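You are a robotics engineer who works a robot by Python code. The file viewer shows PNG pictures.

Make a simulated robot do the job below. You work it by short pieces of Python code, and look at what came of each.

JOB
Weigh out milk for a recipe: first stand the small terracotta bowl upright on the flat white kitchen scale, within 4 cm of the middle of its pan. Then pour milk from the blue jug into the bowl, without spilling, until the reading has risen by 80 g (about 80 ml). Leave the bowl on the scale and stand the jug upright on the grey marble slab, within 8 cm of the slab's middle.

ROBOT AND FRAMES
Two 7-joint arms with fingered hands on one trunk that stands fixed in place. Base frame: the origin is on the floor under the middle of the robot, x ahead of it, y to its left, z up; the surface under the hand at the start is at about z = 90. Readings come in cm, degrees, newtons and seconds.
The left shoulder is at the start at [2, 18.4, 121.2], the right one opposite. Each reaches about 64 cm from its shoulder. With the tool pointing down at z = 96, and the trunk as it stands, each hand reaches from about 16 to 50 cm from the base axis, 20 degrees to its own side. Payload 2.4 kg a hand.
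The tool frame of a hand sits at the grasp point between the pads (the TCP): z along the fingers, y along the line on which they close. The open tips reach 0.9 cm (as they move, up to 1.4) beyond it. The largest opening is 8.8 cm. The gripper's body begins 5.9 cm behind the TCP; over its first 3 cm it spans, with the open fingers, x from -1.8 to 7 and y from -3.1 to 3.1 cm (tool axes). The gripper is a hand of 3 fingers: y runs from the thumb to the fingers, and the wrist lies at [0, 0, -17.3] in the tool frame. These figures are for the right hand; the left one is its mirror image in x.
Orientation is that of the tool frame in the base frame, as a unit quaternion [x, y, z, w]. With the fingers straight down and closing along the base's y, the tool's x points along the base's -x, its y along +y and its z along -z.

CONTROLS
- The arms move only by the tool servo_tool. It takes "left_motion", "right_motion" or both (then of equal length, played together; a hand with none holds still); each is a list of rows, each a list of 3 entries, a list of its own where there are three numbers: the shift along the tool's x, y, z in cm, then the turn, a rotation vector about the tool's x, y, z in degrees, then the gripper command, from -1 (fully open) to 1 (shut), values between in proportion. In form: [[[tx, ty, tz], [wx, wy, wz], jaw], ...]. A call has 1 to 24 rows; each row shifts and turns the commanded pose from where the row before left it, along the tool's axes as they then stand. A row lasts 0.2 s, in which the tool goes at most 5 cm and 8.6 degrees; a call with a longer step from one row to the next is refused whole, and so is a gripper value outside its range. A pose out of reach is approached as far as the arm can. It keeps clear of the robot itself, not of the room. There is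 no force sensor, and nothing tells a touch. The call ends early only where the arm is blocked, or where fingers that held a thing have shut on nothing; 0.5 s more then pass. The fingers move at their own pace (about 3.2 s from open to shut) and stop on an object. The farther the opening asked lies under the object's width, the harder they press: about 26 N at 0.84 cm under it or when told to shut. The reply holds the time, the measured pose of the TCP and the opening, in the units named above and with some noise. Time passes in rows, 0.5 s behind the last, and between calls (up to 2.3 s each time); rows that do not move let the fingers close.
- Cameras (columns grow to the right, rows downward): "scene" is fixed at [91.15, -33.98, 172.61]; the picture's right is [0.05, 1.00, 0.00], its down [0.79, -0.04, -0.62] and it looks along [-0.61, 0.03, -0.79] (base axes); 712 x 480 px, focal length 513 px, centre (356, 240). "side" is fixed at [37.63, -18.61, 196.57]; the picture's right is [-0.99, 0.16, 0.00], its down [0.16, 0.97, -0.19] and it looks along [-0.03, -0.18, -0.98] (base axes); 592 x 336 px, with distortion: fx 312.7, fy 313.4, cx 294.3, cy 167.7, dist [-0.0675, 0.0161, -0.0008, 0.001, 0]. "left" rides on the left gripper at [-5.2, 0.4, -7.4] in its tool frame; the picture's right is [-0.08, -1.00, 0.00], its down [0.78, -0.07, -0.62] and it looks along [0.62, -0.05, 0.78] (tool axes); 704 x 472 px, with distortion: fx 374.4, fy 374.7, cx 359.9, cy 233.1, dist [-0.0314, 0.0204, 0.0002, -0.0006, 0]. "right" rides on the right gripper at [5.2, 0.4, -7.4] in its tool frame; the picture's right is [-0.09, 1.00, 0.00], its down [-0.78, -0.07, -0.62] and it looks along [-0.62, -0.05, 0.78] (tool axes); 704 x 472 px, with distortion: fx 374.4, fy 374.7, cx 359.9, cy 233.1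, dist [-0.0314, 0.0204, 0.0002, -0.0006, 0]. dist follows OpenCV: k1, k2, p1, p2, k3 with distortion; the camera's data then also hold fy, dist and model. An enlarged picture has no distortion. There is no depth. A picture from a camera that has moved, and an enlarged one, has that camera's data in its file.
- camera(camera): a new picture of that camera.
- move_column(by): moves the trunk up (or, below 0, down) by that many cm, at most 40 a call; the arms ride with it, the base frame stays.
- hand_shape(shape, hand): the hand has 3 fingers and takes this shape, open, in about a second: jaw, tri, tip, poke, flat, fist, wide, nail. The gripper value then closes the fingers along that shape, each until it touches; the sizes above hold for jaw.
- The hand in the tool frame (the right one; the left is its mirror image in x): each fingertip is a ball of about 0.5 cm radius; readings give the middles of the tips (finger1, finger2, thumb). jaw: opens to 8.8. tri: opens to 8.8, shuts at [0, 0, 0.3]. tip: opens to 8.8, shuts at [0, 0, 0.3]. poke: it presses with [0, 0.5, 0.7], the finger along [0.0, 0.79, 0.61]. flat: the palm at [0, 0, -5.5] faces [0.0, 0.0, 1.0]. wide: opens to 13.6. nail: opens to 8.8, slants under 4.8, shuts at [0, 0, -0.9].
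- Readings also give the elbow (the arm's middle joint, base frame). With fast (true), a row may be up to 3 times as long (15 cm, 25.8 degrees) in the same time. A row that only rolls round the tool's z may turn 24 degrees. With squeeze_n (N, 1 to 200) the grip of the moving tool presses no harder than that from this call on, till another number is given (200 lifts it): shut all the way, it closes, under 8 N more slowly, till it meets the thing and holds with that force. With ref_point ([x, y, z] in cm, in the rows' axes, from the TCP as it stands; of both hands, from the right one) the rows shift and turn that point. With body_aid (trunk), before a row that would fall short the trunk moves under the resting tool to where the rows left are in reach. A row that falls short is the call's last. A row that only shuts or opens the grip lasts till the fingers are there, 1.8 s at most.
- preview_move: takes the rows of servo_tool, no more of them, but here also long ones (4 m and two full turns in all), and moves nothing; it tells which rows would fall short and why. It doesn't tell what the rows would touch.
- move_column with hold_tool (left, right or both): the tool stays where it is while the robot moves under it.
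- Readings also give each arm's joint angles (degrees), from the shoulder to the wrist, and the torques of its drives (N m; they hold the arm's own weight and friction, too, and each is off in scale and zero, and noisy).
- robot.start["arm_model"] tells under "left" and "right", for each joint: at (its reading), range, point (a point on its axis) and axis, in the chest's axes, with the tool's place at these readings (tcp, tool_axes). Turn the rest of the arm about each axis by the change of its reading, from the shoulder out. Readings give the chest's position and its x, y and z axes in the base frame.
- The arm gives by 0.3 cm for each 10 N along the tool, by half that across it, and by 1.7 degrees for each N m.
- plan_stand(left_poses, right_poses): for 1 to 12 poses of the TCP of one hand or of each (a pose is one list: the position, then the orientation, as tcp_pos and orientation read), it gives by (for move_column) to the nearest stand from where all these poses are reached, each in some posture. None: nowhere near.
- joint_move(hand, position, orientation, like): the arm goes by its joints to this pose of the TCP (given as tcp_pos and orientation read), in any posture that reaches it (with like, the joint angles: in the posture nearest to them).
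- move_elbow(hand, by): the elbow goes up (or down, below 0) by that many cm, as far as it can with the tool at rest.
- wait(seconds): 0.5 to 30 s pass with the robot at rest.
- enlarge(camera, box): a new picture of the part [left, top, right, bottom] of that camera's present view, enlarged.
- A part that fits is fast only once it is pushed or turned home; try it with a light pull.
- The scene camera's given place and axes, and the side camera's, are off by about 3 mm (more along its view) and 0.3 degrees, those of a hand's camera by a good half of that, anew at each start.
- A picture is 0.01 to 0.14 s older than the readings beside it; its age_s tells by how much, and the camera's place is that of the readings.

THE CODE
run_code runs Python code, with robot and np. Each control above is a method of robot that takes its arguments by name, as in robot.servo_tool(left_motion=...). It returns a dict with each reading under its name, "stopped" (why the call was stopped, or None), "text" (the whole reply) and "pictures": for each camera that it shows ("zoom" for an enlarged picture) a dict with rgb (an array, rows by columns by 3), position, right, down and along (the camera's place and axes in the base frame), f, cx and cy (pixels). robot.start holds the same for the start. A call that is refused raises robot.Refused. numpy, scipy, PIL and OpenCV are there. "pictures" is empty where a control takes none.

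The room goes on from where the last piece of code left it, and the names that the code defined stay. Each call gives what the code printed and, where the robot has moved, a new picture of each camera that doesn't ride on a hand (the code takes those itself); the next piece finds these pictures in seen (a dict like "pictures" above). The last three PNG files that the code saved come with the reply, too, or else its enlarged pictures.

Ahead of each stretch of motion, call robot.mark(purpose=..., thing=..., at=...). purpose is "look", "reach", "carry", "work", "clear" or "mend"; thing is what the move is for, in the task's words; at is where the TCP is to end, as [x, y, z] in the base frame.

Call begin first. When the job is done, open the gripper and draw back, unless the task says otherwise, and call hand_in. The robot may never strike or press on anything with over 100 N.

Request:
begin()

```text
The code runs in /workdir/runs/start0.
time: 0.0
left_tcp_pos: [32.58, -1.69, 123.7]
left_orientation: [-0.001, 1.0, 0.0, 0.0]
left_finger_gap: 8.79
left_shape: jaw
left_fingertips: [[-0.81, 4.89, 0.22], [0.78, 4.85, 0.23], [-0.02, -4.95, 0.3]]
left_joint angles: [128.3, 1.7, 81.2, 64.9, 127.8, 99.8, -26.4]
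left_joint torques: [5.7, 1.97, 1.46, -1.12, -0.06, -0.03, -0.01]
left_elbow: [21.12, 16.3, 135.53]
right_tcp_pos: [30.32, -35.83, 126.12]
right_orientation: [0.0, 1.0, 0.0, 0.001]
right_finger_gap: 8.78
right_shape: jaw
right_fingertips: [[0.73, 4.91, 0.38], [-0.81, 4.84, 0.31], [0.06, -5.0, 0.34]]
right_joint angles: [136.3, -8.6, -77.6, 73.2, -135.0, 99.5, 26.7]
right_joint torques: [5.73, -1.09, -1.68, -1.2, -0.06, -0.02, 0.0]
right_elbow: [19.31, -17.32, 138.21]
trunk travel left (down, up): [-42.5, 40.5]
chest position: [0.02, -0.04, 121.16]
chest axes: [[1.0, 0.0, -0.0003], [0.0, 1.0, 0.0001], [0.0003, -0.0001, 1.0]]
at 0 s; pictures: scene, side
```

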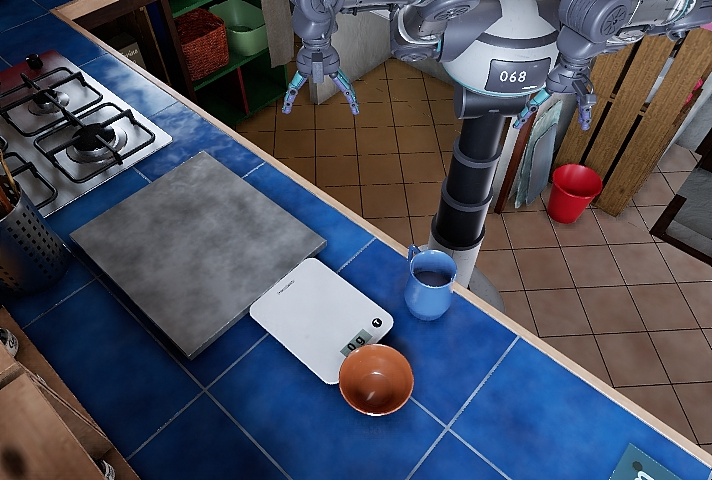

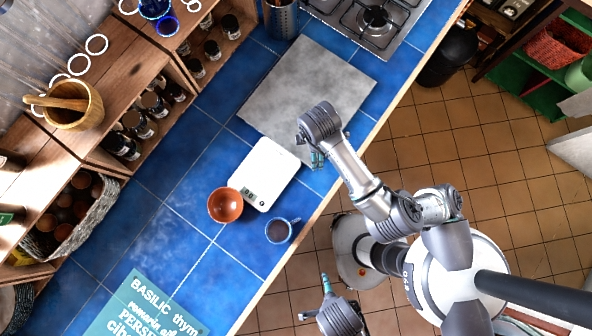

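```python
from PIL import Image
import cv2, json
print(robot.start.keys())
print(robot.start['arm_model'])
for k,v in robot.start['pictures'].items():
    print(k,{a:b for a,b in v.items() if a!='rgb'})
r=robot.enlarge(camera='scene',box=[380,230,480,330]); zj=r['pictures']['zoom']
r=robot.enlarge(camera='scene',box=[310,305,430,425]); zb=r['pictures']['zoom']
r=robot.enlarge(camera='side',box=[195,170,315,260]); zs=r['pictures']['zoom']
print({a:b for a,b in zs.items() if a!='rgb'}, zs['rgb'].shape)
```

```text
dict_keys(['stopped', 'text', 'time', 'left_tcp_pos', 'left_orientation', 'left_finger_gap', 'left_shape', 'left_fingertips', 'left_joint angles', 'left_joint torques', 'left_elbow', 'right_tcp_pos', 'right_orientation', 'right_finger_gap', 'right_shape', 'right_fingertips', 'right_joint angles', 'right_joint torques', 'right_elbow', 'trunk travel left (down, up)', 'chest position', 'chest axes', 'pictures', 'arm_model'])
{'left': {'at': [128.27, 1.68, 81.22, 64.89, 127.75, 99.81, -26.43], 'range': [[-66.0, 170.0], [-23.0, 147.0], [-147.0, 147.0], [2.0, 144.0], [-164.0, 164.0], [-115.0, 115.0], [-172.0, 172.0]], 'point': [[1.97, 12.33, 0.02], [1.97, 18.44, 0.02], [7.6, 18.65, 4.47], [21.04, 16.55, 14.57], [25.88, 11.49, 17.36], [32.47, -1.75, 19.92], [32.48, -1.75, 14.42]], 'axis': [[0.0, -1.0, 0.0001], [-0.6196, 0.0001, 0.7849], [-0.7846, -0.0293, -0.6193], [0.6088, 0.1526, -0.7785], [-0.4392, 0.882, -0.1706], [0.8951, 0.4459, 0.0009], [-0.001, -0.0001, 1.0]], 'slides': [False, False, False, False, False, False, False], 'tcp': [32.49, -1.75, 2.61], 'tool_axes': [[-1.0, -0.0009, -0.001], [-0.0009, 1.0, 0.0001], [0.001, 0.0001, -1.0]]}, 'right': {'at': [136.29, -8.57, -77.57, 73.18, -134.95, 99.51, 26.71], 'range': [[-66.0, 170.0], [-23.0, 147.0], [-147.0, 147.0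], [2.0, 144.0], [-164.0, 164.0], [-115.0, 115.0], [-172.0, 172.0]], 'point': [[1.97, -12.31, 0.02], [1.97, -18.42, 0.02], [6.87, -17.35, 5.16], [18.98, -17.39, 17.01], [23.63, -22.51, 20.01], [30.27, -35.74, 22.49], [30.28, -35.74, 16.99]], 'axis': [[0.0, -1.0, 0.0001], [0.723, -0.0001, -0.6908], [0.6831, 0.1491, 0.715], [0.6839, 0.2128, -0.6978], [0.4429, -0.8812, 0.1654], [0.8935, 0.4491, 0.0001], [0.0002, -0.0001, -1.0]], 'slides': [False, False, False, False, False, False, False], 'tcp': [30.28, -35.74, 5.18], 'tool_axes': [[-1.0, 0.0005, -0.0002], [0.0005, 1.0, -0.0001], [0.0002, -0.0001, -1.0]]}}
scene {'position': array([ 91.15, -33.98, 172.61]), 'right': array([0.0508, 0.9987, 0.    ]), 'down': array([ 0.787 , -0.04  , -0.6156]), 'along': array([-0.6148,  0.0313, -0.7881]), 'f': 513.0, 'cx': 356.0, 'cy': 240.0, 'age_s': 0.08}
right {'position': array([ 25.02, -35.34, 133.72]), 'right': array([ 8.400e-02,  9.965e-01, -7.000e-04]), 'down': array([ 0.781 , -0.0653,  0.6212]), 'along': array([ 0.6189, -0.0528, -0.7837]), 'f': 374.4, 'cx': 359.9, 'cy': 233.1, 'fy': 374.7, 'dist': array([-0.0314,  0.0204,  0.0002, -0.0006,  0.    ]), 'model': 'radial', 'age_s': 0.064}
left {'position': array([ 37.76,  -1.38, 131.04]), 'right': array([ 0.086 , -0.9963,  0.    ]), 'down': array([-0.7816, -0.0674,  0.6202]), 'along': array([-0.6179, -0.0534, -0.7845]), 'f': 374.4, 'cx': 359.9, 'cy': 233.1, 'fy': 374.7, 'dist': array([-0.0314,  0.0204,  0.0002, -0.0006,  0.    ]), 'model': 'radial', 'age_s': 0.066}
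side {'position': array([ 37.63, -18.61, 196.57]), 'right': array([-0.9874,  0.158 ,  0.    ]), 'down': array([ 0.1553,  0.9703, -0.1857]), 'along': array([-0.0293, -0.1834, -0.9826]), 'f': 312.7, 'cx': 294.3, 'cy': 167.7, 'fy': 313.4, 'dist': array([-0.0675,  0.0161, -0.0008,  0.001 ,  0.    ]), 'model': 'radial', 'age_s': 0.067}
{'position': array([ 37.63, -18.61, 196.57]), 'right': array([-0.9874,  0.158 ,  0.    ]), 'down': array([ 0.1553,  0.9703, -0.1857]), 'along': array([-0.0293, -0.1834, -0.9826]), 'f': 1148.0, 'cx': 442.5, 'cy': -8.5, 'age_s': 0.067} (335, 592, 3)
at 0 s; pictures: 002_zoom.png, 003_zoom.png, 004_zoom.png
```

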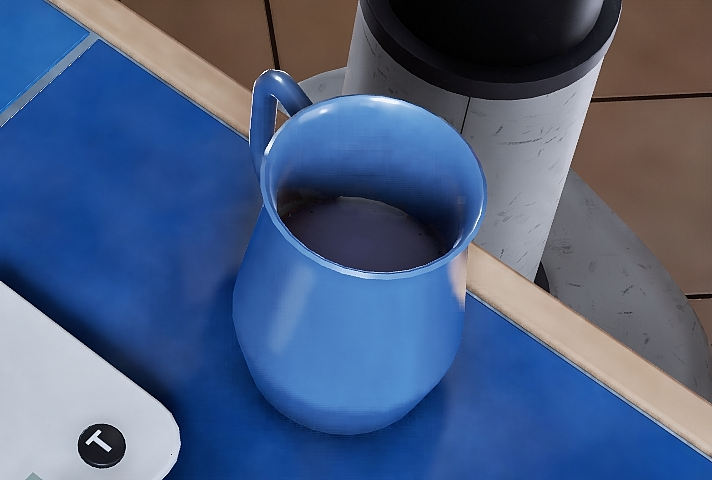

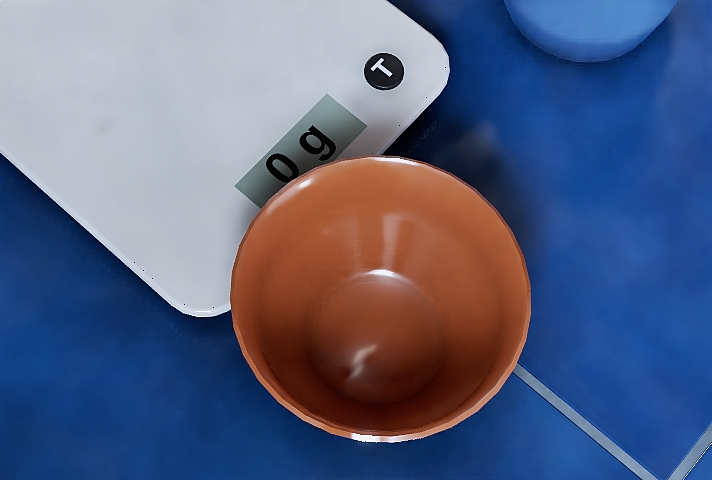

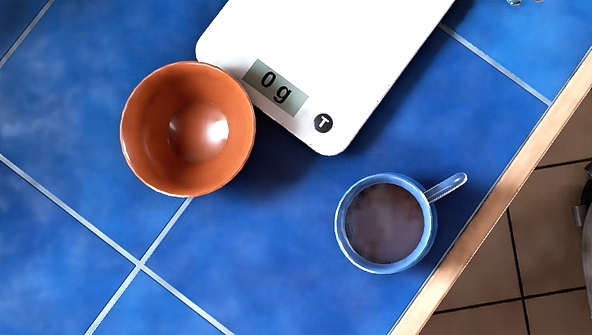

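```python
from scipy.spatial.transform import Rotation as Rot
from scipy.optimize import least_squares
def ray(c,u,v):
    fx=c['f']; fy=c.get('fy',fx)
    if 'dist' in c and c['dist'] is not None:
        K=np.array([[fx,0,c['cx']],[0,fy,c['cy']],[0,0,1.]])
        p=cv2.undistortPoints(np.array([[[u,v]]],float),K,np.array(c['dist'],float))[0,0]
    else: p=[(u-c['cx'])/fx,(v-c['cy'])/fy]
    d=np.array(c['along'])+p[0]*np.array(c['right'])+p[1]*np.array(c['down'])
    return np.array(c['position'],float),d/np.linalg.norm(d)
def atz(c,u,v,z):
    o,d=ray(c,u,v); return o+d*(z-o[2])/d[2]
def proj(c,P):
    P=np.atleast_2d(np.array(P,float))-np.array(c['position'])
    x=P@np.array(c['right']); y=P@np.array(c['down']); z=P@np.array(c['along'])
    x=x/z;y=y/z
    if 'dist' in c and c['dist'] is not None:
        k1,k2,p1,p2,k3=c['dist']; r2=x*x+y*y; k=1+k1*r2+k2*r2**2+k3*r2**3
        x,y=x*k+2*p1*x*y+p2*(r2+2*x*x), y*k+p1*(r2+2*y*y)+2*p2*x*y
    return np.stack([c['cx']+c['f']*x,c['cy']+c.get('fy',c['f'])*y],1)
def tri(*obs):
    A=np.zeros((3,3));b=np.zeros(3);rs=[]
    for c,u,v in obs:
        o,d=ray(c,u,v);M=np.eye(3)-np.outer(d,d);A+=M;b+=M@o;rs.append((o,M))
    p=np.linalg.solve(A,b)
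    return p,[round(float(np.linalg.norm(M@(p-o))),2) for o,M in rs]
def save(c,name,scale=1):
    im=Image.fromarray(np.array(c['rgb']).astype(np.uint8))
    if scale!=1: im=im.resize((int(im.width*scale),int(im.height*scale)),Image.LANCZOS)
    im.save(name)
S=robot.start['pictures']
print('T button',tri((zb,384,71),(zs,323,123)))
print('disp',tri((zb,328,94),(zs,308,96)), tri((zb,235,186),(zs,257,58)))
print('handle top',tri((zj,272,76),(zs,456,179)))
print('tile cross',tri((zb,675,485),(zs,141,263)), tri((S['scene'],447,428),(S['side'],214,241)))
print('tile edge',tri((zj,95,36),(zs,550,103)))
L0=robot.camera(camera='left')['pictures']['left']; R0=robot.camera(camera='right')['pictures']['right']
save(L0,'l.png');save(R0,'r.png')
save(S['scene'],'s.png',2)
```

```text
T button (array([ 47.10618873, -27.92914503,  92.10349136]), [0.09, 0.09])
disp (array([ 48.12277031, -30.51822087,  92.14262147]), [0.04, 0.04]) (array([ 52.26581974, -34.72161295,  92.08820485]), [0.05, 0.05])
handle top (array([ 36.10994593, -20.93735731,  99.65738613]), [0.12, 0.12])
tile cross (array([ 65.2026682 , -17.98856364,  90.66899114]), [0.16, 0.16]) (array([ 65.11378985, -18.10078957,  89.4654611 ]), [0.02, 0.02])
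tile edge (array([ 26.25111238, -26.58805631,  89.96595439]), [0.06, 0.06])
at 0 s; pictures: l.png, r.png, s.png
```

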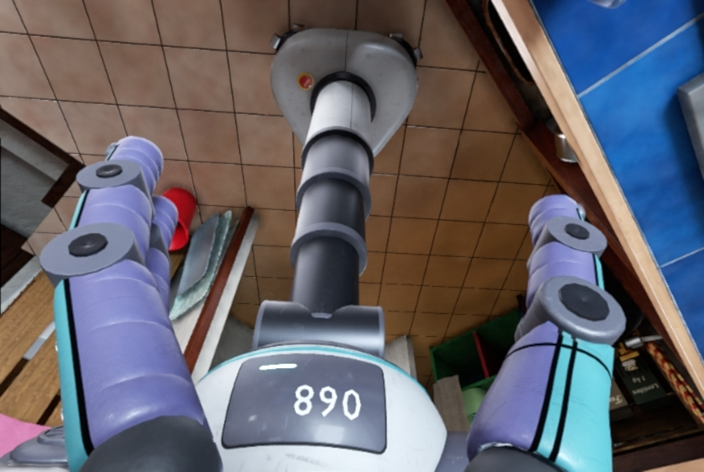

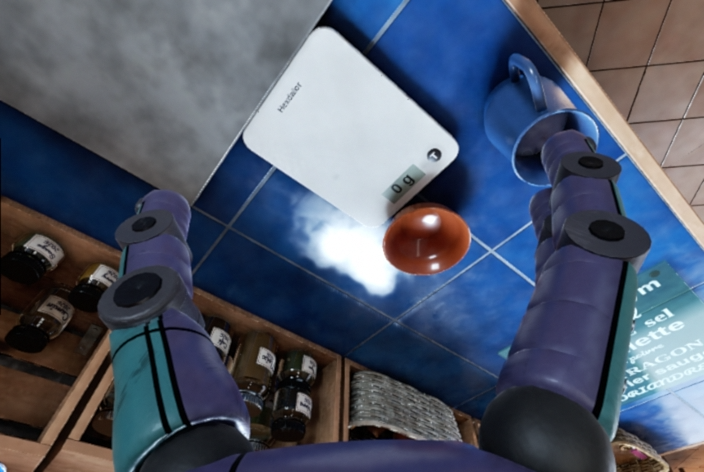

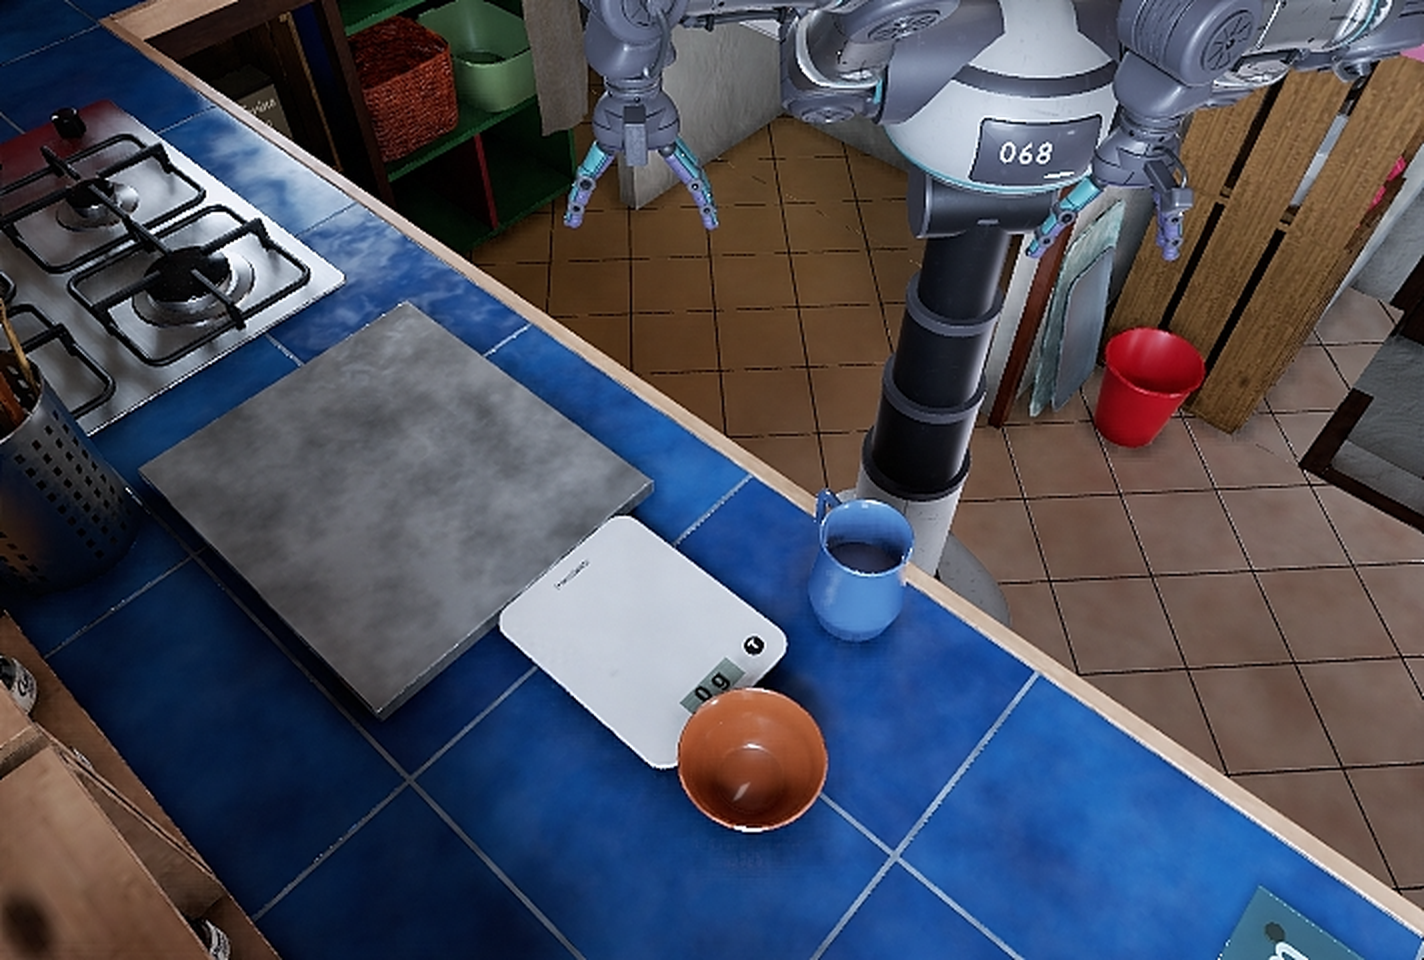

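```python
rj=robot.enlarge(camera='right',box=[440,45,650,190])['pictures']['zoom']
rb=robot.enlarge(camera='right',box=[365,195,490,280])['pictures']['zoom']
sj=robot.enlarge(camera='side',box=[245,208,320,251])['pictures']['zoom']
save(rj,'a.png',1.5);save(rb,'b.png',1.5);save(sj,'c.png',2)
```

```text
at 0 s; pictures: a.png, b.png, c.png
```

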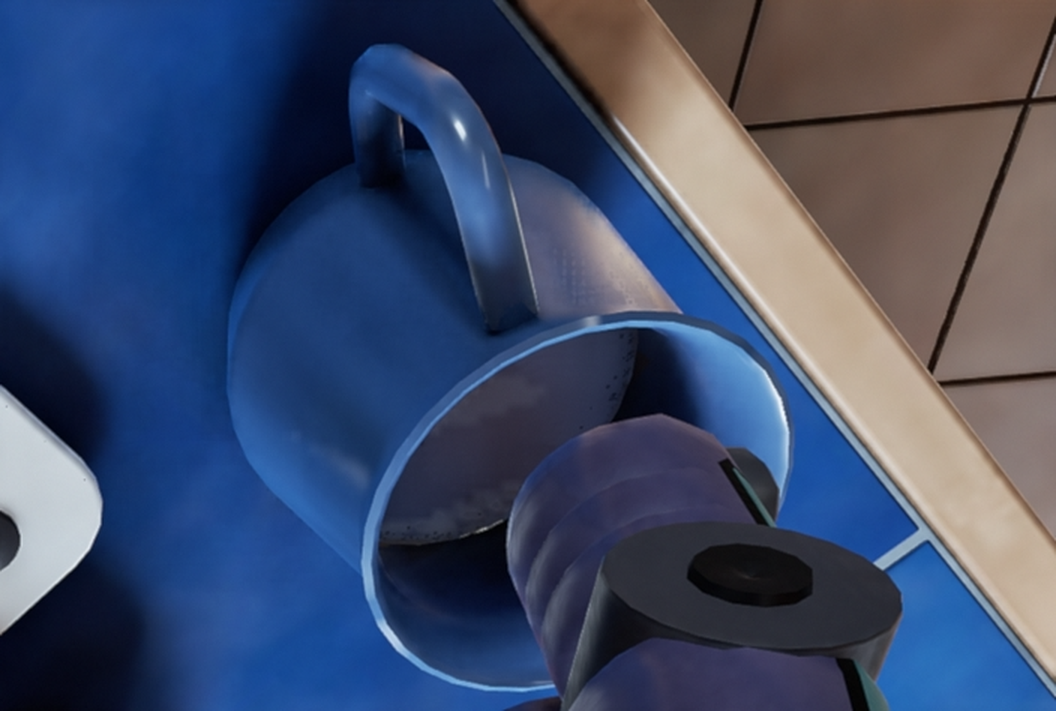

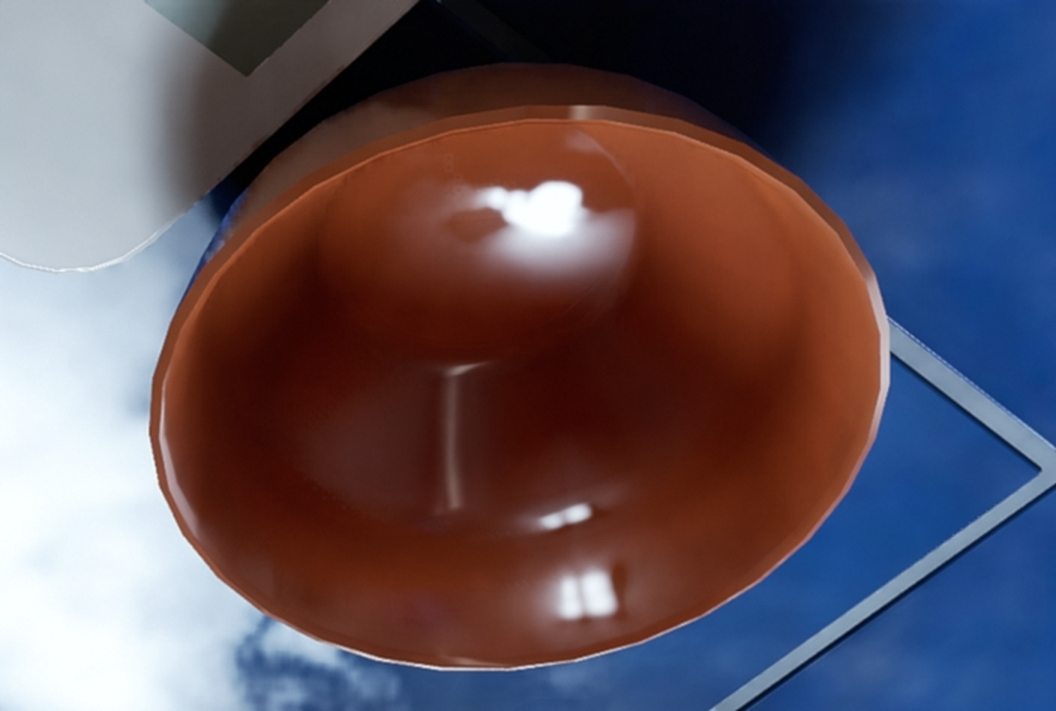

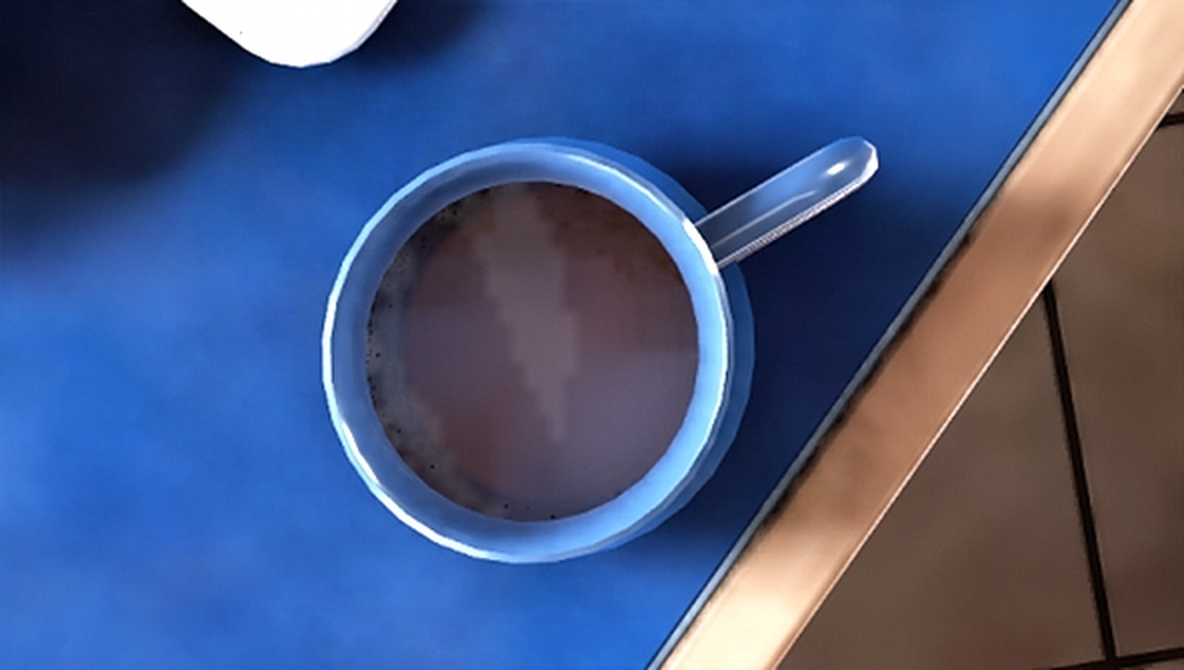

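```python
def fitcircle(obs,x0):
    def res(p):
        out=[]
        for c,pts in obs:
            for u,v in pts:
                q=atz(c,u,v,p[2]); out.append(np.hypot(q[0]-p[0],q[1]-p[1])-p[3])
        return out
    s=least_squares(res,x0); return s.x.round(2),np.abs(s.fun).max().round(2)
jr_scene=[(260,180),(290,118),(360,95),(430,112),(476,160),(488,205),(465,249),(420,274),(375,280),(320,264),(280,230)]
jr_side=[(u/2,v/2) for u,v in [(322,350),(345,265),(420,172),(530,144),(640,180),(710,250),(733,350),(700,465),(620,540),(530,563),(420,530),(350,455)]]
jr_r=[(u/1.5,v/1.5) for u,v in [(362,560),(385,465),(460,380),(560,328),(660,312),(750,345),(793,420),(375,615),(430,672),(500,692)]]
print('jug rim',fitcircle([(zj,jr_scene),(sj,jr_side),(rj,jr_r)],[42,-18,102,4]))
print('jug rim',fitcircle([(zj,jr_scene),(sj,jr_side)],[42,-18,102,4]))
print('jug rim',fitcircle([(zj,jr_scene),(rj,jr_r)],[42,-18,102,4]))
br_scene=[(230,295),(250,225),(300,175),(380,156),(460,178),(515,235),(531,300),(510,370),(450,425),(380,443),(300,420),(245,355)]
br_side=[(120,130),(138,87),(188,61),(235,80),(256,125),(238,173),(188,197),(140,177)]
br_r=[(u/1.5,v/1.5) for u,v in [(151,430),(180,535),(270,618),(380,662),(490,671),(640,640),(780,565),(865,465),(889,360)]]
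print('bowl rim',fitcircle([(zb,br_scene),(zs,br_side),(rb,br_r)],[58,-28,96,6]))
print('bowl rim',fitcircle([(zb,br_scene),(zs,br_side)],[58,-28,96,6]))
print('bowl rim',fitcircle([(zb,br_scene),(rb,br_r)],[58,-28,96,6]))
sc=S['scene'];sd=S['side']
print('slab',tri((sc,203,151),(sd,378,83)),tri((sc,69.5,235),(sd,302,34)),tri((sc,190,354.5),(sd,236,114)))
for u,v in [(203,151),(69.5,235),(190,354.5),(326.5,241)]: print(atz(sc,u,v,92))
print('cross',tri((rb,1052/1.5,468/1.5),(zs,141,263),(sc,446.5,428)))
zsc=robot.enlarge(camera='scene',box=[235,245,415,395])['pictures']['zoom']
ssc=robot.enlarge(camera='side',box=[205,125,325,220])['pictures']['zoom']
save(zsc,'a.png',1.5);save(ssc,'b.png',2)
```

```text
jug rim (array([ 42.34, -18.27, 101.24,   3.98]), np.float64(0.25))
jug rim (array([ 42.52, -18.31, 101.59,   3.95]), np.float64(0.17))
jug rim (array([ 42.21, -18.31, 101.2 ,   3.97]), np.float64(0.1))
bowl rim (array([ 58.5 , -29.1 ,  94.81,   5.94]), np.float64(0.29))
bowl rim (array([ 58.59, -29.08,  95.15,   5.93]), np.float64(0.19))
bowl rim (array([ 58.42, -29.13,  94.79,   5.97]), np.float64(0.09))
slab (array([ -0.81136597, -64.8977406 ,  90.74562155]), [0.26, 0.26]) (array([ 23.54452934, -88.51658589,  91.30163828]), [0.13, 0.13]) (array([ 51.73861358, -60.07358914,  92.59633514]), [0.08, 0.08])
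[  0.46085836 -64.69750046  92.        ]
[ 24.06865586 -88.20067567  92.        ]
[ 51.46930192 -60.17881241  92.        ]
[ 28.21975179 -36.65659205  92.        ]
cross (array([ 65.26096134, -18.18080705,  89.6037488 ]), [0.1, 0.17, 0.1])
at 0 s; pictures: a.png, b.png
```

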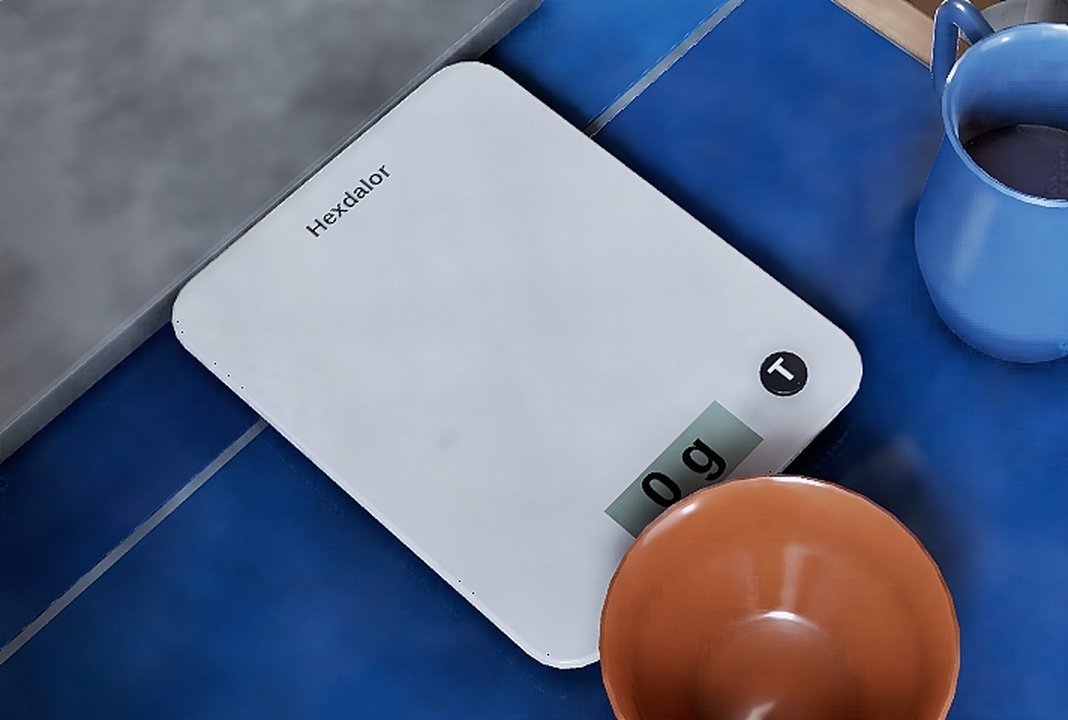

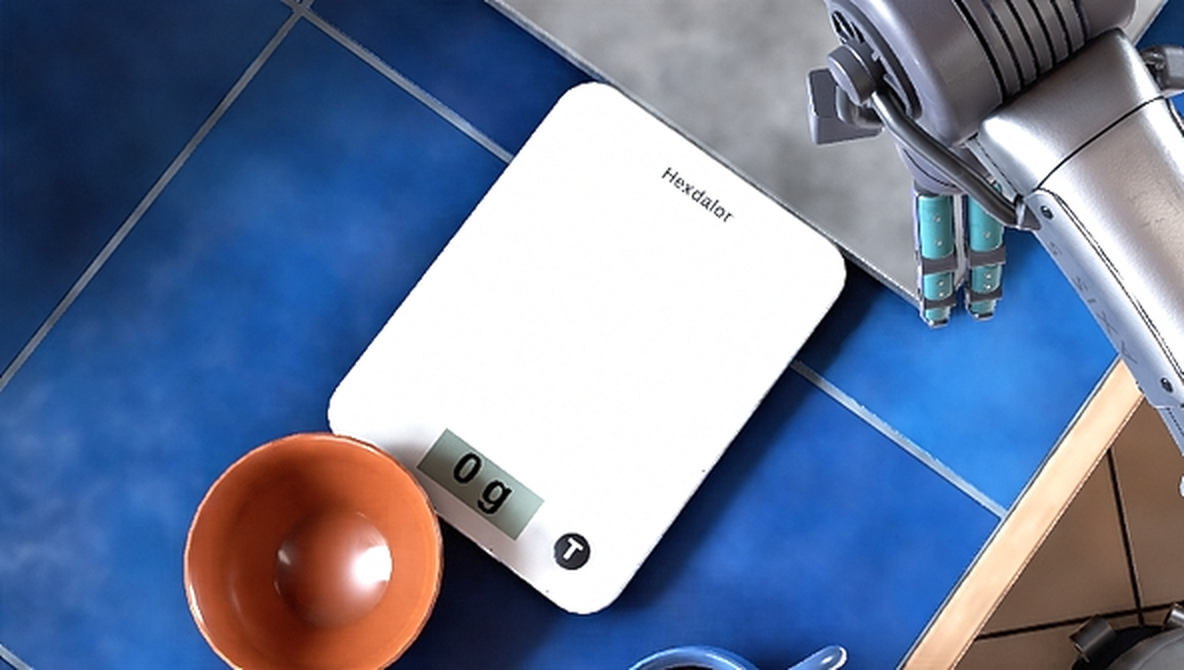

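```python
def line_int(a,b,c,d):
    t=np.linalg.solve(np.array([b[:2]-a[:2],c[:2]-d[:2]]).T,c[:2]-a[:2]); return a+(b-a)*t[0]
for cam,k,E in [(zsc,1.5,[[(190,283),(435,73)],[(505,72),(840,330)],[(848,400),(790,465)],[(525,652),(190,350)]]),(ssc,2,[[(620,92),(830,240)],[(838,295),(625,590)],[(555,602),(445,520)],[(338,388),(555,100)]])]:
    L=[[atz(cam,u/k,v/k,91.9) for u,v in e] for e in E]
    C=np.array([line_int(*L[i],*L[(i+1)%4]) for i in range(4)])
    print(C.round(2),C.mean(0).round(2),[np.linalg.norm(C[i]-C[(i+1)%4]).round(2) for i in range(4)])
rs=robot.enlarge(camera='right',box=[230,20,530,230])['pictures']['zoom']
save(rs,'a.png',1.5)
# silhouette profile: for each silhouette ray find distance from axis vs height
def sil(c,pts,ax):
    out=[]
    for u,v in pts:
        o,d=ray(c,u,v); t=-((o[:2]-ax)@d[:2])/(d[:2]@d[:2]); p=o+t*d
        out.append((round(p[2],2),round(np.linalg.norm(p[:2]-ax),2)))
    return out
ax=np.array([42.25,-18.3])
print(sil(zj,[(262,207),(245,258),(234,295),(233,325),(245,365),(265,402),(467,255),(466,300),(462,340),(445,380)],ax))
print(sil(rj,[(u/1.5,v/1.5) for u,v in [(360,570),(300,520),(255,475),(230,410),(228,330),(250,260),(670,305),(610,220),(560,175)]],ax))
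```

```text
[[ 31.26 -39.66  91.9 ]
 [ 46.69 -24.33  91.9 ]
 [ 59.08 -35.85  91.9 ]
 [ 43.34 -51.5   91.9 ]] [ 45.09 -37.84  91.9 ] [np.float64(21.75), np.float64(16.91), np.float64(22.2), np.float64(16.92)]
[[ 31.21 -39.53  91.9 ]
 [ 46.58 -23.91  91.9 ]
 [ 58.58 -35.98  91.9 ]
 [ 43.32 -51.6   91.9 ]] [ 44.92 -37.76  91.9 ] [np.float64(21.91), np.float64(17.02), np.float64(21.85), np.float64(17.1)]
[(np.float64(98.82), np.float64(3.78)), (np.float64(95.4), np.float64(4.13)), (np.float64(92.8), np.float64(4.34)), (np.float64(90.64), np.float64(4.22)), (np.float64(87.75), np.float64(3.53)), (np.float64(85.08), np.float64(2.51)), (np.float64(98.58), np.float64(3.72)), (np.float64(95.82), np.float64(4.11)), (np.float64(93.18), np.float64(4.36)), (np.float64(90.1), np.float64(4.15))]
[(np.float64(98.86), np.float64(3.64)), (np.float64(95.99), np.float64(4.09)), (np.float64(93.3), np.float64(4.38)), (np.float64(89.8), np.float64(4.06)), (np.float64(85.78), np.float64(3.02)), (np.float64(82.95), np.float64(1.55)), (np.float64(98.59), np.float64(3.77)), (np.float64(94.98), np.float64(4.3)), (np.float64(92.21), np.float64(4.42))]
at 0 s; pictures: a.png
```

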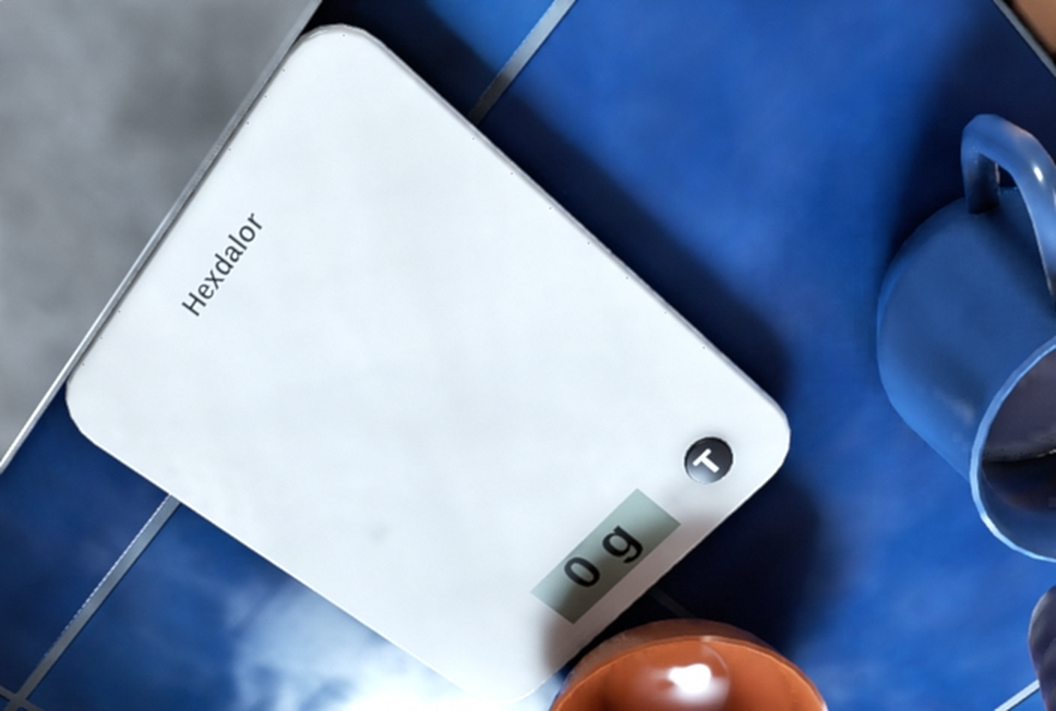

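```python
pts=[
 [('scene',zsc,783.5/1.5,373/1.5),('side',ssc,286,276),('right',rs,708/1.5,460/1.5)],
 [('scene',zsc,716/1.5,400/1.5),('side',ssc,545/2,501/2),('right',rs,637/1.5,489/1.5)],
 [('scene',zsc,763/1.5,439/1.5),('side',ssc,516/2,540/2),('right',rs,681/1.5,524/1.5)],
 [('scene',zsc,604/1.5,513/1.5),('side',ssc,445/2,429/2),('right',rs,530/1.5,589/1.5)],
 [('right',rb,1052/1.5,468/1.5),('side',zs,141,263),('scene',sc,446.5,428)],
 [('side',ssc,301/2,5/2),('right',rs,12/1.5,703/1.5),('scene',sc,205,390)],
 [('scene',zj,95,36),('side',zs,550,103)],
]
def adj(c,p):
    c=dict(c);R=Rot.from_rotvec(np.radians(p[3:6])).as_matrix()
    c['position']=np.array(c['position'])+p[:3]
    for k in('right','down','along'): c[k]=R@np.array(c[k])
    return c
names=['scene','side','right']
circ=[[('scene',zj,jr_scene),('side',sj,jr_side),('right',rj,jr_r)],[('scene',zb,br_scene),('side',zs,br_side),('right',rb,br_r)]]
def res(x):
    P={n:x[6*i:6*i+6] for i,n in enumerate(names)};out=[]
    for n in names:
        k=0.6 if n=='right' else 1
        out+=list(P[n][:3]/(0.3*k))+list(P[n][3:]/(0.25*k))
    for ob in pts:
        o=[(adj(c,P[n]),u,v) for n,c,u,v in ob]; p,_=tri(*o)
        for c,u,v in o:
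            oo,d=ray(c,u,v); out+=list(np.cross(d,p-oo)/0.05)
    for i,cc in enumerate(circ):
        p=x[18+4*i:22+4*i]
        for n,c,pp in cc:
            c=adj(c,P[n])
            for u,v in pp:
                q=atz(c,u,v,p[2]); out.append((np.hypot(q[0]-p[0],q[1]-p[1])-p[3])/0.08)
    return out
s=least_squares(res,np.r_[np.zeros(18),42.3,-18.3,101.2,4,58.5,-29.1,94.8,5.95])
print(s.x.round(2),s.cost)
ADJ={n:s.x[6*i:6*i+6] for i,n in enumerate(names)}
for ob in pts: print(tri(*[(adj(c,ADJ[n]),u,v) for n,c,u,v in ob]))
zjA=adj(zj,ADJ['scene']);sjA=adj(sj,ADJ['side']);rjA=adj(rj,ADJ['right'])
print('handle tip',atz(sjA,872/2,148/2,98.5),'root',atz(sjA,706/2,243/2,99.5))
print('upper root',tri((rjA,510/1.5,322/1.5),(sjA,690/2,252/2)))
ax=s.x[18:20]
hd=atz(sjA,872/2,148/2,98.5)[:2]-ax; print(np.linalg.norm(hd),np.degrees(np.arctan2(hd[1],hd[0]))); hd/=np.linalg.norm(hd)
n=np.array([-hd[1],hd[0],0])
def inplane(c,u,v):
    o,d=ray(c,u,v);t=(np.r_[ax,0]-o)@n/(d@n);p=o+t*d;return round((p[:2]-ax)@hd,2),round(p[2],2)
print([inplane(rjA,u/1.5,v/1.5) for u,v in [(510,320),(490,220),(465,140),(430,95),(385,72),(375,110),(378,180)]])
print([inplane(zjA,u,v) for u,v in [(300,107),(285,88),(272,80),(264,100),(262,140),(265,170)]])
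```

```text
[-5.0000e-02  2.2000e-01  2.0000e-01 -2.5000e-01  8.0000e-02 -7.0000e-02
 -2.5000e-01 -1.7000e-01 -4.0000e-02 -2.0000e-02  8.0000e-02  6.0000e-02
  1.1000e-01 -2.0000e-02 -6.0000e-02  8.0000e-02  5.0000e-02 -7.0000e-02
  4.2150e+01 -1.8400e+01  1.0148e+02  3.9600e+00  5.8250e+01 -2.9180e+01
  9.4970e+01  5.9500e+00] 20.913145205612395
(array([ 46.71784523, -28.04289802,  91.92773496]), [0.03, 0.05, 0.02])
(array([ 47.67664894, -30.6259108 ,  91.91432857]), [0.01, 0.02, 0.01])
(array([ 49.31450203, -28.99177573,  91.86725215]), [0.03, 0.02, 0.03])
(array([ 51.90008848, -34.84147298,  91.70332343]), [0.07, 0.09, 0.06])
(array([ 64.99900731, -18.31468709,  89.75766718]), [0.03, 0.03, 0.02])
(array([ 56.72020708, -57.64471371,  90.14124644]), [0.08, 0.04, 0.1])
(array([ 25.88469694, -26.71823465,  89.98246832]), [0.04, 0.04])
handle tip [ 34.89667865 -21.27651541  98.5       ] root [ 38.47087476 -19.93071058  99.5       ]
upper root (array([ 38.79231484, -19.79236212, 100.04734262]), [0.01, 0.01])
7.8036302489499105 -158.40194965380266
[(np.float64(3.61), np.float64(99.92)), (np.float64(5.66), np.float64(99.9)), (np.float64(7.06), np.float64(99.36)), (np.float64(7.48), np.float64(97.8)), (np.float64(7.21), np.float64(95.09)), (np.float64(6.02), np.float64(93.7)), (np.float64(4.11), np.float64(92.64))]
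[(np.float64(5.01), np.float64(99.96)), (np.float64(6.12), np.float64(99.78)), (np.float64(7.03), np.float64(99.19)), (np.float64(7.38), np.float64(97.51)), (np.float64(7.16), np.float64(95.19)), (np.float64(6.68), np.float64(93.79))]
at 0 s; pictures: none, as the robot has not moved
```

```python
zh=robot.enlarge(camera='scene',box=[250,20,400,125])['pictures']['zoom']
save(zh,'a.png',2)
zh2=robot.enlarge(camera='side',box=[280,260,400,336])['pictures']['zoom']
save(zh2,'b.png',2)
save(sd,'c.png',2.5)
```

```text
at 0 s; pictures: a.png, b.png, c.png
```

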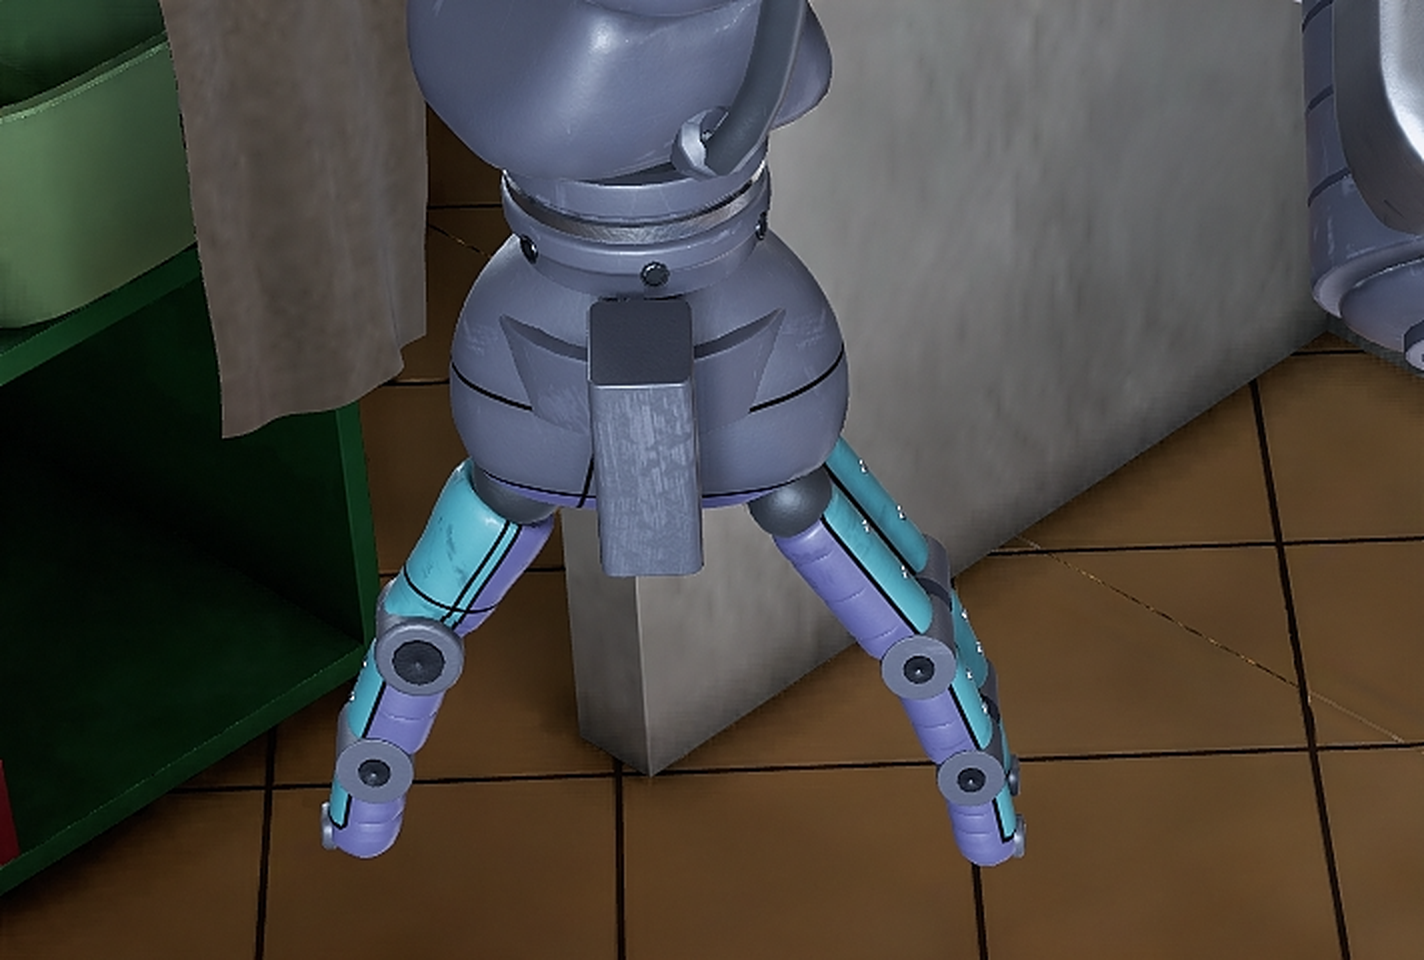

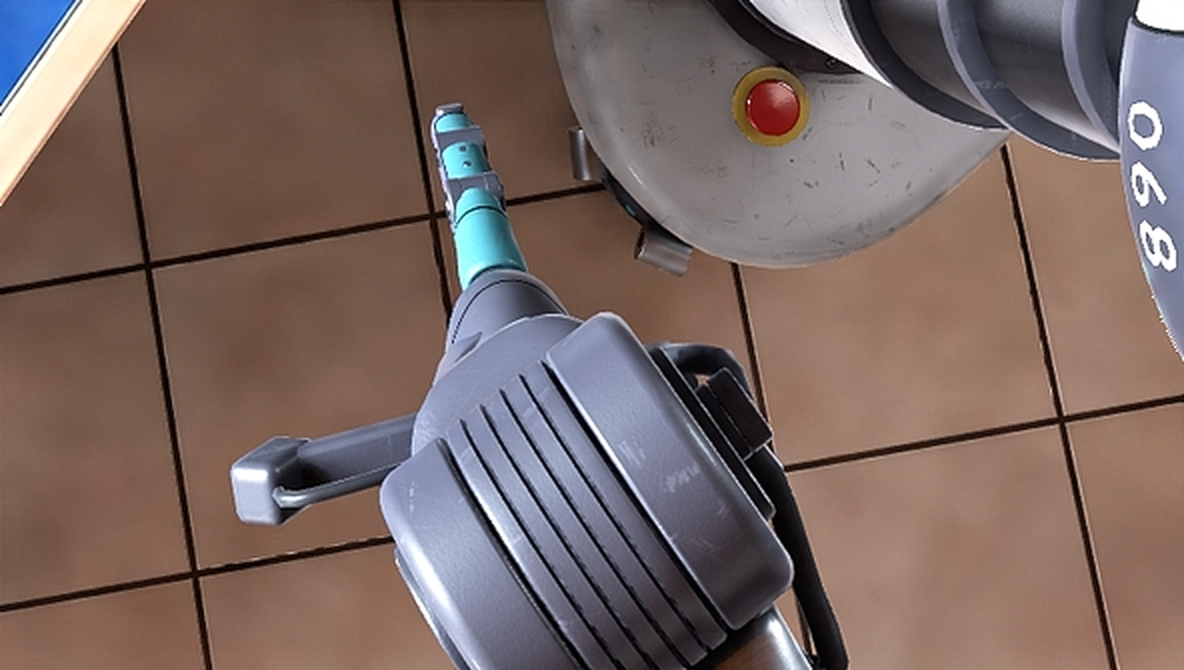

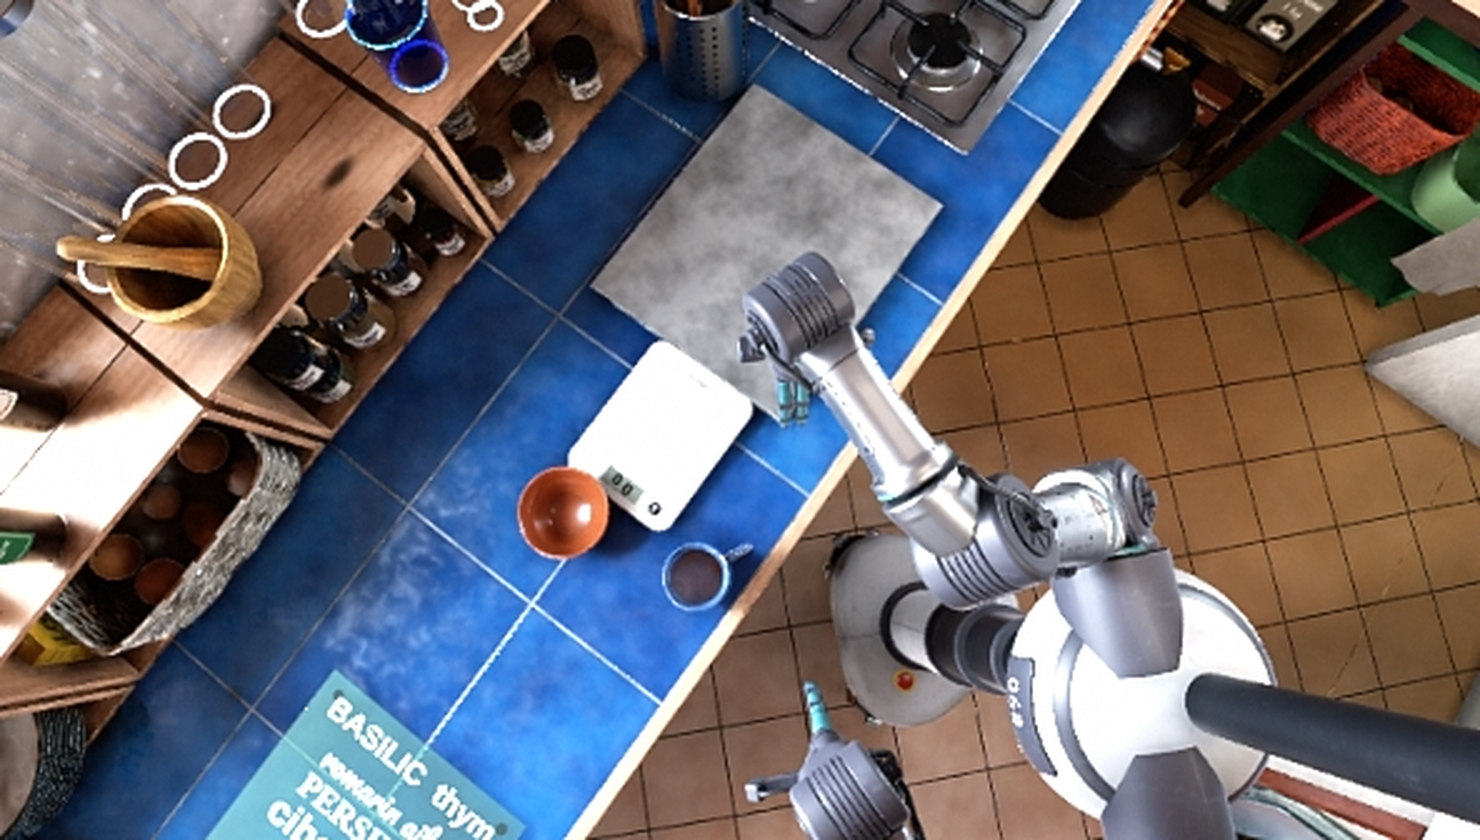

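```python
zhA=adj(zh,ADJ['scene'])
tcp=np.array([30.3,-35.8,126.25])
def atx(c,u,v,x):
    o,d=ray(c,u,v);return o+d*(x-o[0])/d[0]
for nm,u,v,dx in [('f base',790,497,0.8),('f mid',918,668,1.5),('f dist',970,779,1.4),('f tip',987,836,0.8),('t base',515,480,0),('t mid',419,660,0.8),('t dist',374,772,0.7),('t tip',366,822,0)]:
    p=atx(zhA,u/2,v/2,tcp[0]+dx)-tcp; print(nm,round(p[1],2),round(-p[2],2))
AM=robot.start['arm_model']
def fk(q,side='right',full=False):
    m=AM[side];R=np.eye(3);t=np.zeros(3);pts=[]
    for i in range(7):
        p=np.array(m['point'][i]);a=np.array(m['axis'][i]);a=a/np.linalg.norm(a)
        pts.append(R@p+t)
        th=np.radians(q[i]-m['at'][i]);K=np.array([[0,-a[2],a[1]],[a[2],0,-a[0]],[-a[1],a[0],0]])
        Ri=np.eye(3)+np.sin(th)*K+(1-np.cos(th))*K@K
        t=t+R@(p-Ri@p);R=R@Ri
    P=R@np.array(m['tcp'])+t;RR=R@np.array(m['tool_axes']).T
    return (P,RR,np.array(pts)) if full else (P,RR)
def ik(P,R,q0,cz=121.16,side='right',w=0.002):
    m=AM[side];lo,hi=np.array(m['range']).T
    def res(q):
        p,r=fk(q,side)
        return np.r_[p+[0,0,cz]-P,Rot.from_matrix(r@R.T).as_rotvec()*30,w*(q-q0)]
    s=least_squares(res,np.clip(q0,lo+3.1,hi-3.1),bounds=(lo+3,hi-3))
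    return s.x,np.linalg.norm(s.fun[:6])
q0=np.array(AM['right']['at'])
for e in [2,10,20,30,50,73,100]:
    q=q0.copy();q[3]=e;_,_,pp=fk(q,full=True);print(e,np.linalg.norm(pp[5]-pp[1]).round(2))
```

```text
f base 1.97 -6.09
f mid 3.77 -3.54
f dist 4.54 -1.4
f tip 4.83 0.15
t base -2.08 -6.0
t mid -3.73 -3.49
t dist -4.63 -1.41
t tip -4.94 0.07
2 46.08
10 46.28
20 46.21
30 45.79
50 43.91
73 40.11
100 33.61
at 0 s; pictures: none, as the robot has not moved
```

```python
rbA=adj(rb,ADJ['right']);zbA=adj(zb,ADJ['scene']);sscA=adj(ssc,ADJ['side']);zscA=adj(zsc,ADJ['scene'])
bc=np.array([58.25,-29.18]); jc=np.array([42.15,-18.4])
def env(obs,ax,zs_):
    return [(z,round(float(min(np.linalg.norm(atz(c,u,v,z)[:2]-ax) for c,u,v in obs)),2)) for z in zs_]
ob=[(rbA,u/1.5,v/1.5) for u,v in [(185,300),(215,235),(255,175),(340,112),(420,80),(510,62),(600,70),(680,98),(745,135)]]
print(env(ob,bc,[90,90.5,91,91.5,92,92.5,93,93.5,94,94.5]))
print('inner bottom',fitcircle([(zbA,[(313,335),(380,270),(443,335),(378,403)]),(sscA,[(u/2,v/2) for u,v in [(276,570),(333,511),(391,568),(333,626)]])],[58,-29,90.5,2.5]))
ob=[(zjA,u,v) for u,v in [(262,207),(245,258),(234,295),(233,325),(245,365),(265,402),(300,426),(345,435),(390,425),(467,255),(466,300),(462,340),(445,380)]]
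print(env(ob,jc,[90,90.5,91,91.5,92,93,94,95,96,97,98,99,100]))
ob=[(rjA,u/1.5,v/1.5) for u,v in [(360,570),(300,520),(255,475),(230,410),(228,330),(250,260),(300,195),(670,305),(610,220),(560,175)]]
print(env(ob,jc,[90,90.5,91,91.5,92,93,94,95,96,97,98,99,100]))
print('neck inner',[np.linalg.norm(atz(sjA,u/2,v/2,99.7)[:2]-jc).round(2) for u,v in [(366,350),(699,350),(530,181),(530,521)]])
for c,u,v in [(zjA,350,197),(rjA,420/1.5,545/1.5),(rjA,636/1.5,350/1.5)]:
    print(env([(c,u,v)],jc,[94,95,95.5,96,96.5,97,98]))
zsl=robot.enlarge(camera='scene',box=[140,220,350,370])['pictures']['zoom'];save(zsl,'a.png',2)
rsl=robot.enlarge(camera='right',box=[130,120,310,240])['pictures']['zoom'];save(rsl,'b.png',1.5)
ssl=robot.enlarge(camera='side',box=[215,25,395,130])['pictures']['zoom'];save(ssl,'c.png',2)
```

```text
[(90, 3.29), (90.5, 3.64), (91, 3.98), (91.5, 4.33), (92, 4.68), (92.5, 5.02), (93, 5.25), (93.5, 5.42), (94, 5.55), (94.5, 5.71)]
inner bottom (array([ 58.29, -29.16,  90.61,   2.77]), np.float64(0.09))
[(90, 3.57), (90.5, 3.78), (91, 3.95), (91.5, 4.1), (92, 4.26), (93, 4.32), (94, 4.25), (95, 4.12), (96, 4.1), (97, 3.96), (98, 3.8), (99, 3.74), (100, 3.78)]
[(90, 3.53), (90.5, 3.73), (91, 3.88), (91.5, 4.05), (92, 4.19), (93, 4.34), (94, 4.29), (95, 4.19), (96, 4.11), (97, 3.89), (98, 3.73), (99, 3.67), (100, 3.72)]
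neck inner [np.float64(3.3), np.float64(3.26), np.float64(3.3), np.float64(3.27)]
[(94, 4.65), (95, 3.95), (95.5, 3.6), (96, 3.25), (96.5, 2.91), (97, 2.56), (98, 1.89)]
[(94, 4.47), (95, 3.91), (95.5, 3.65), (96, 3.4), (96.5, 3.17), (97, 2.96), (98, 2.64)]
[(94, 4.37), (95, 3.86), (95.5, 3.63), (96, 3.41), (96.5, 3.22), (97, 3.05), (98, 2.82)]
at 0 s; pictures: a.png, b.png, c.png
```

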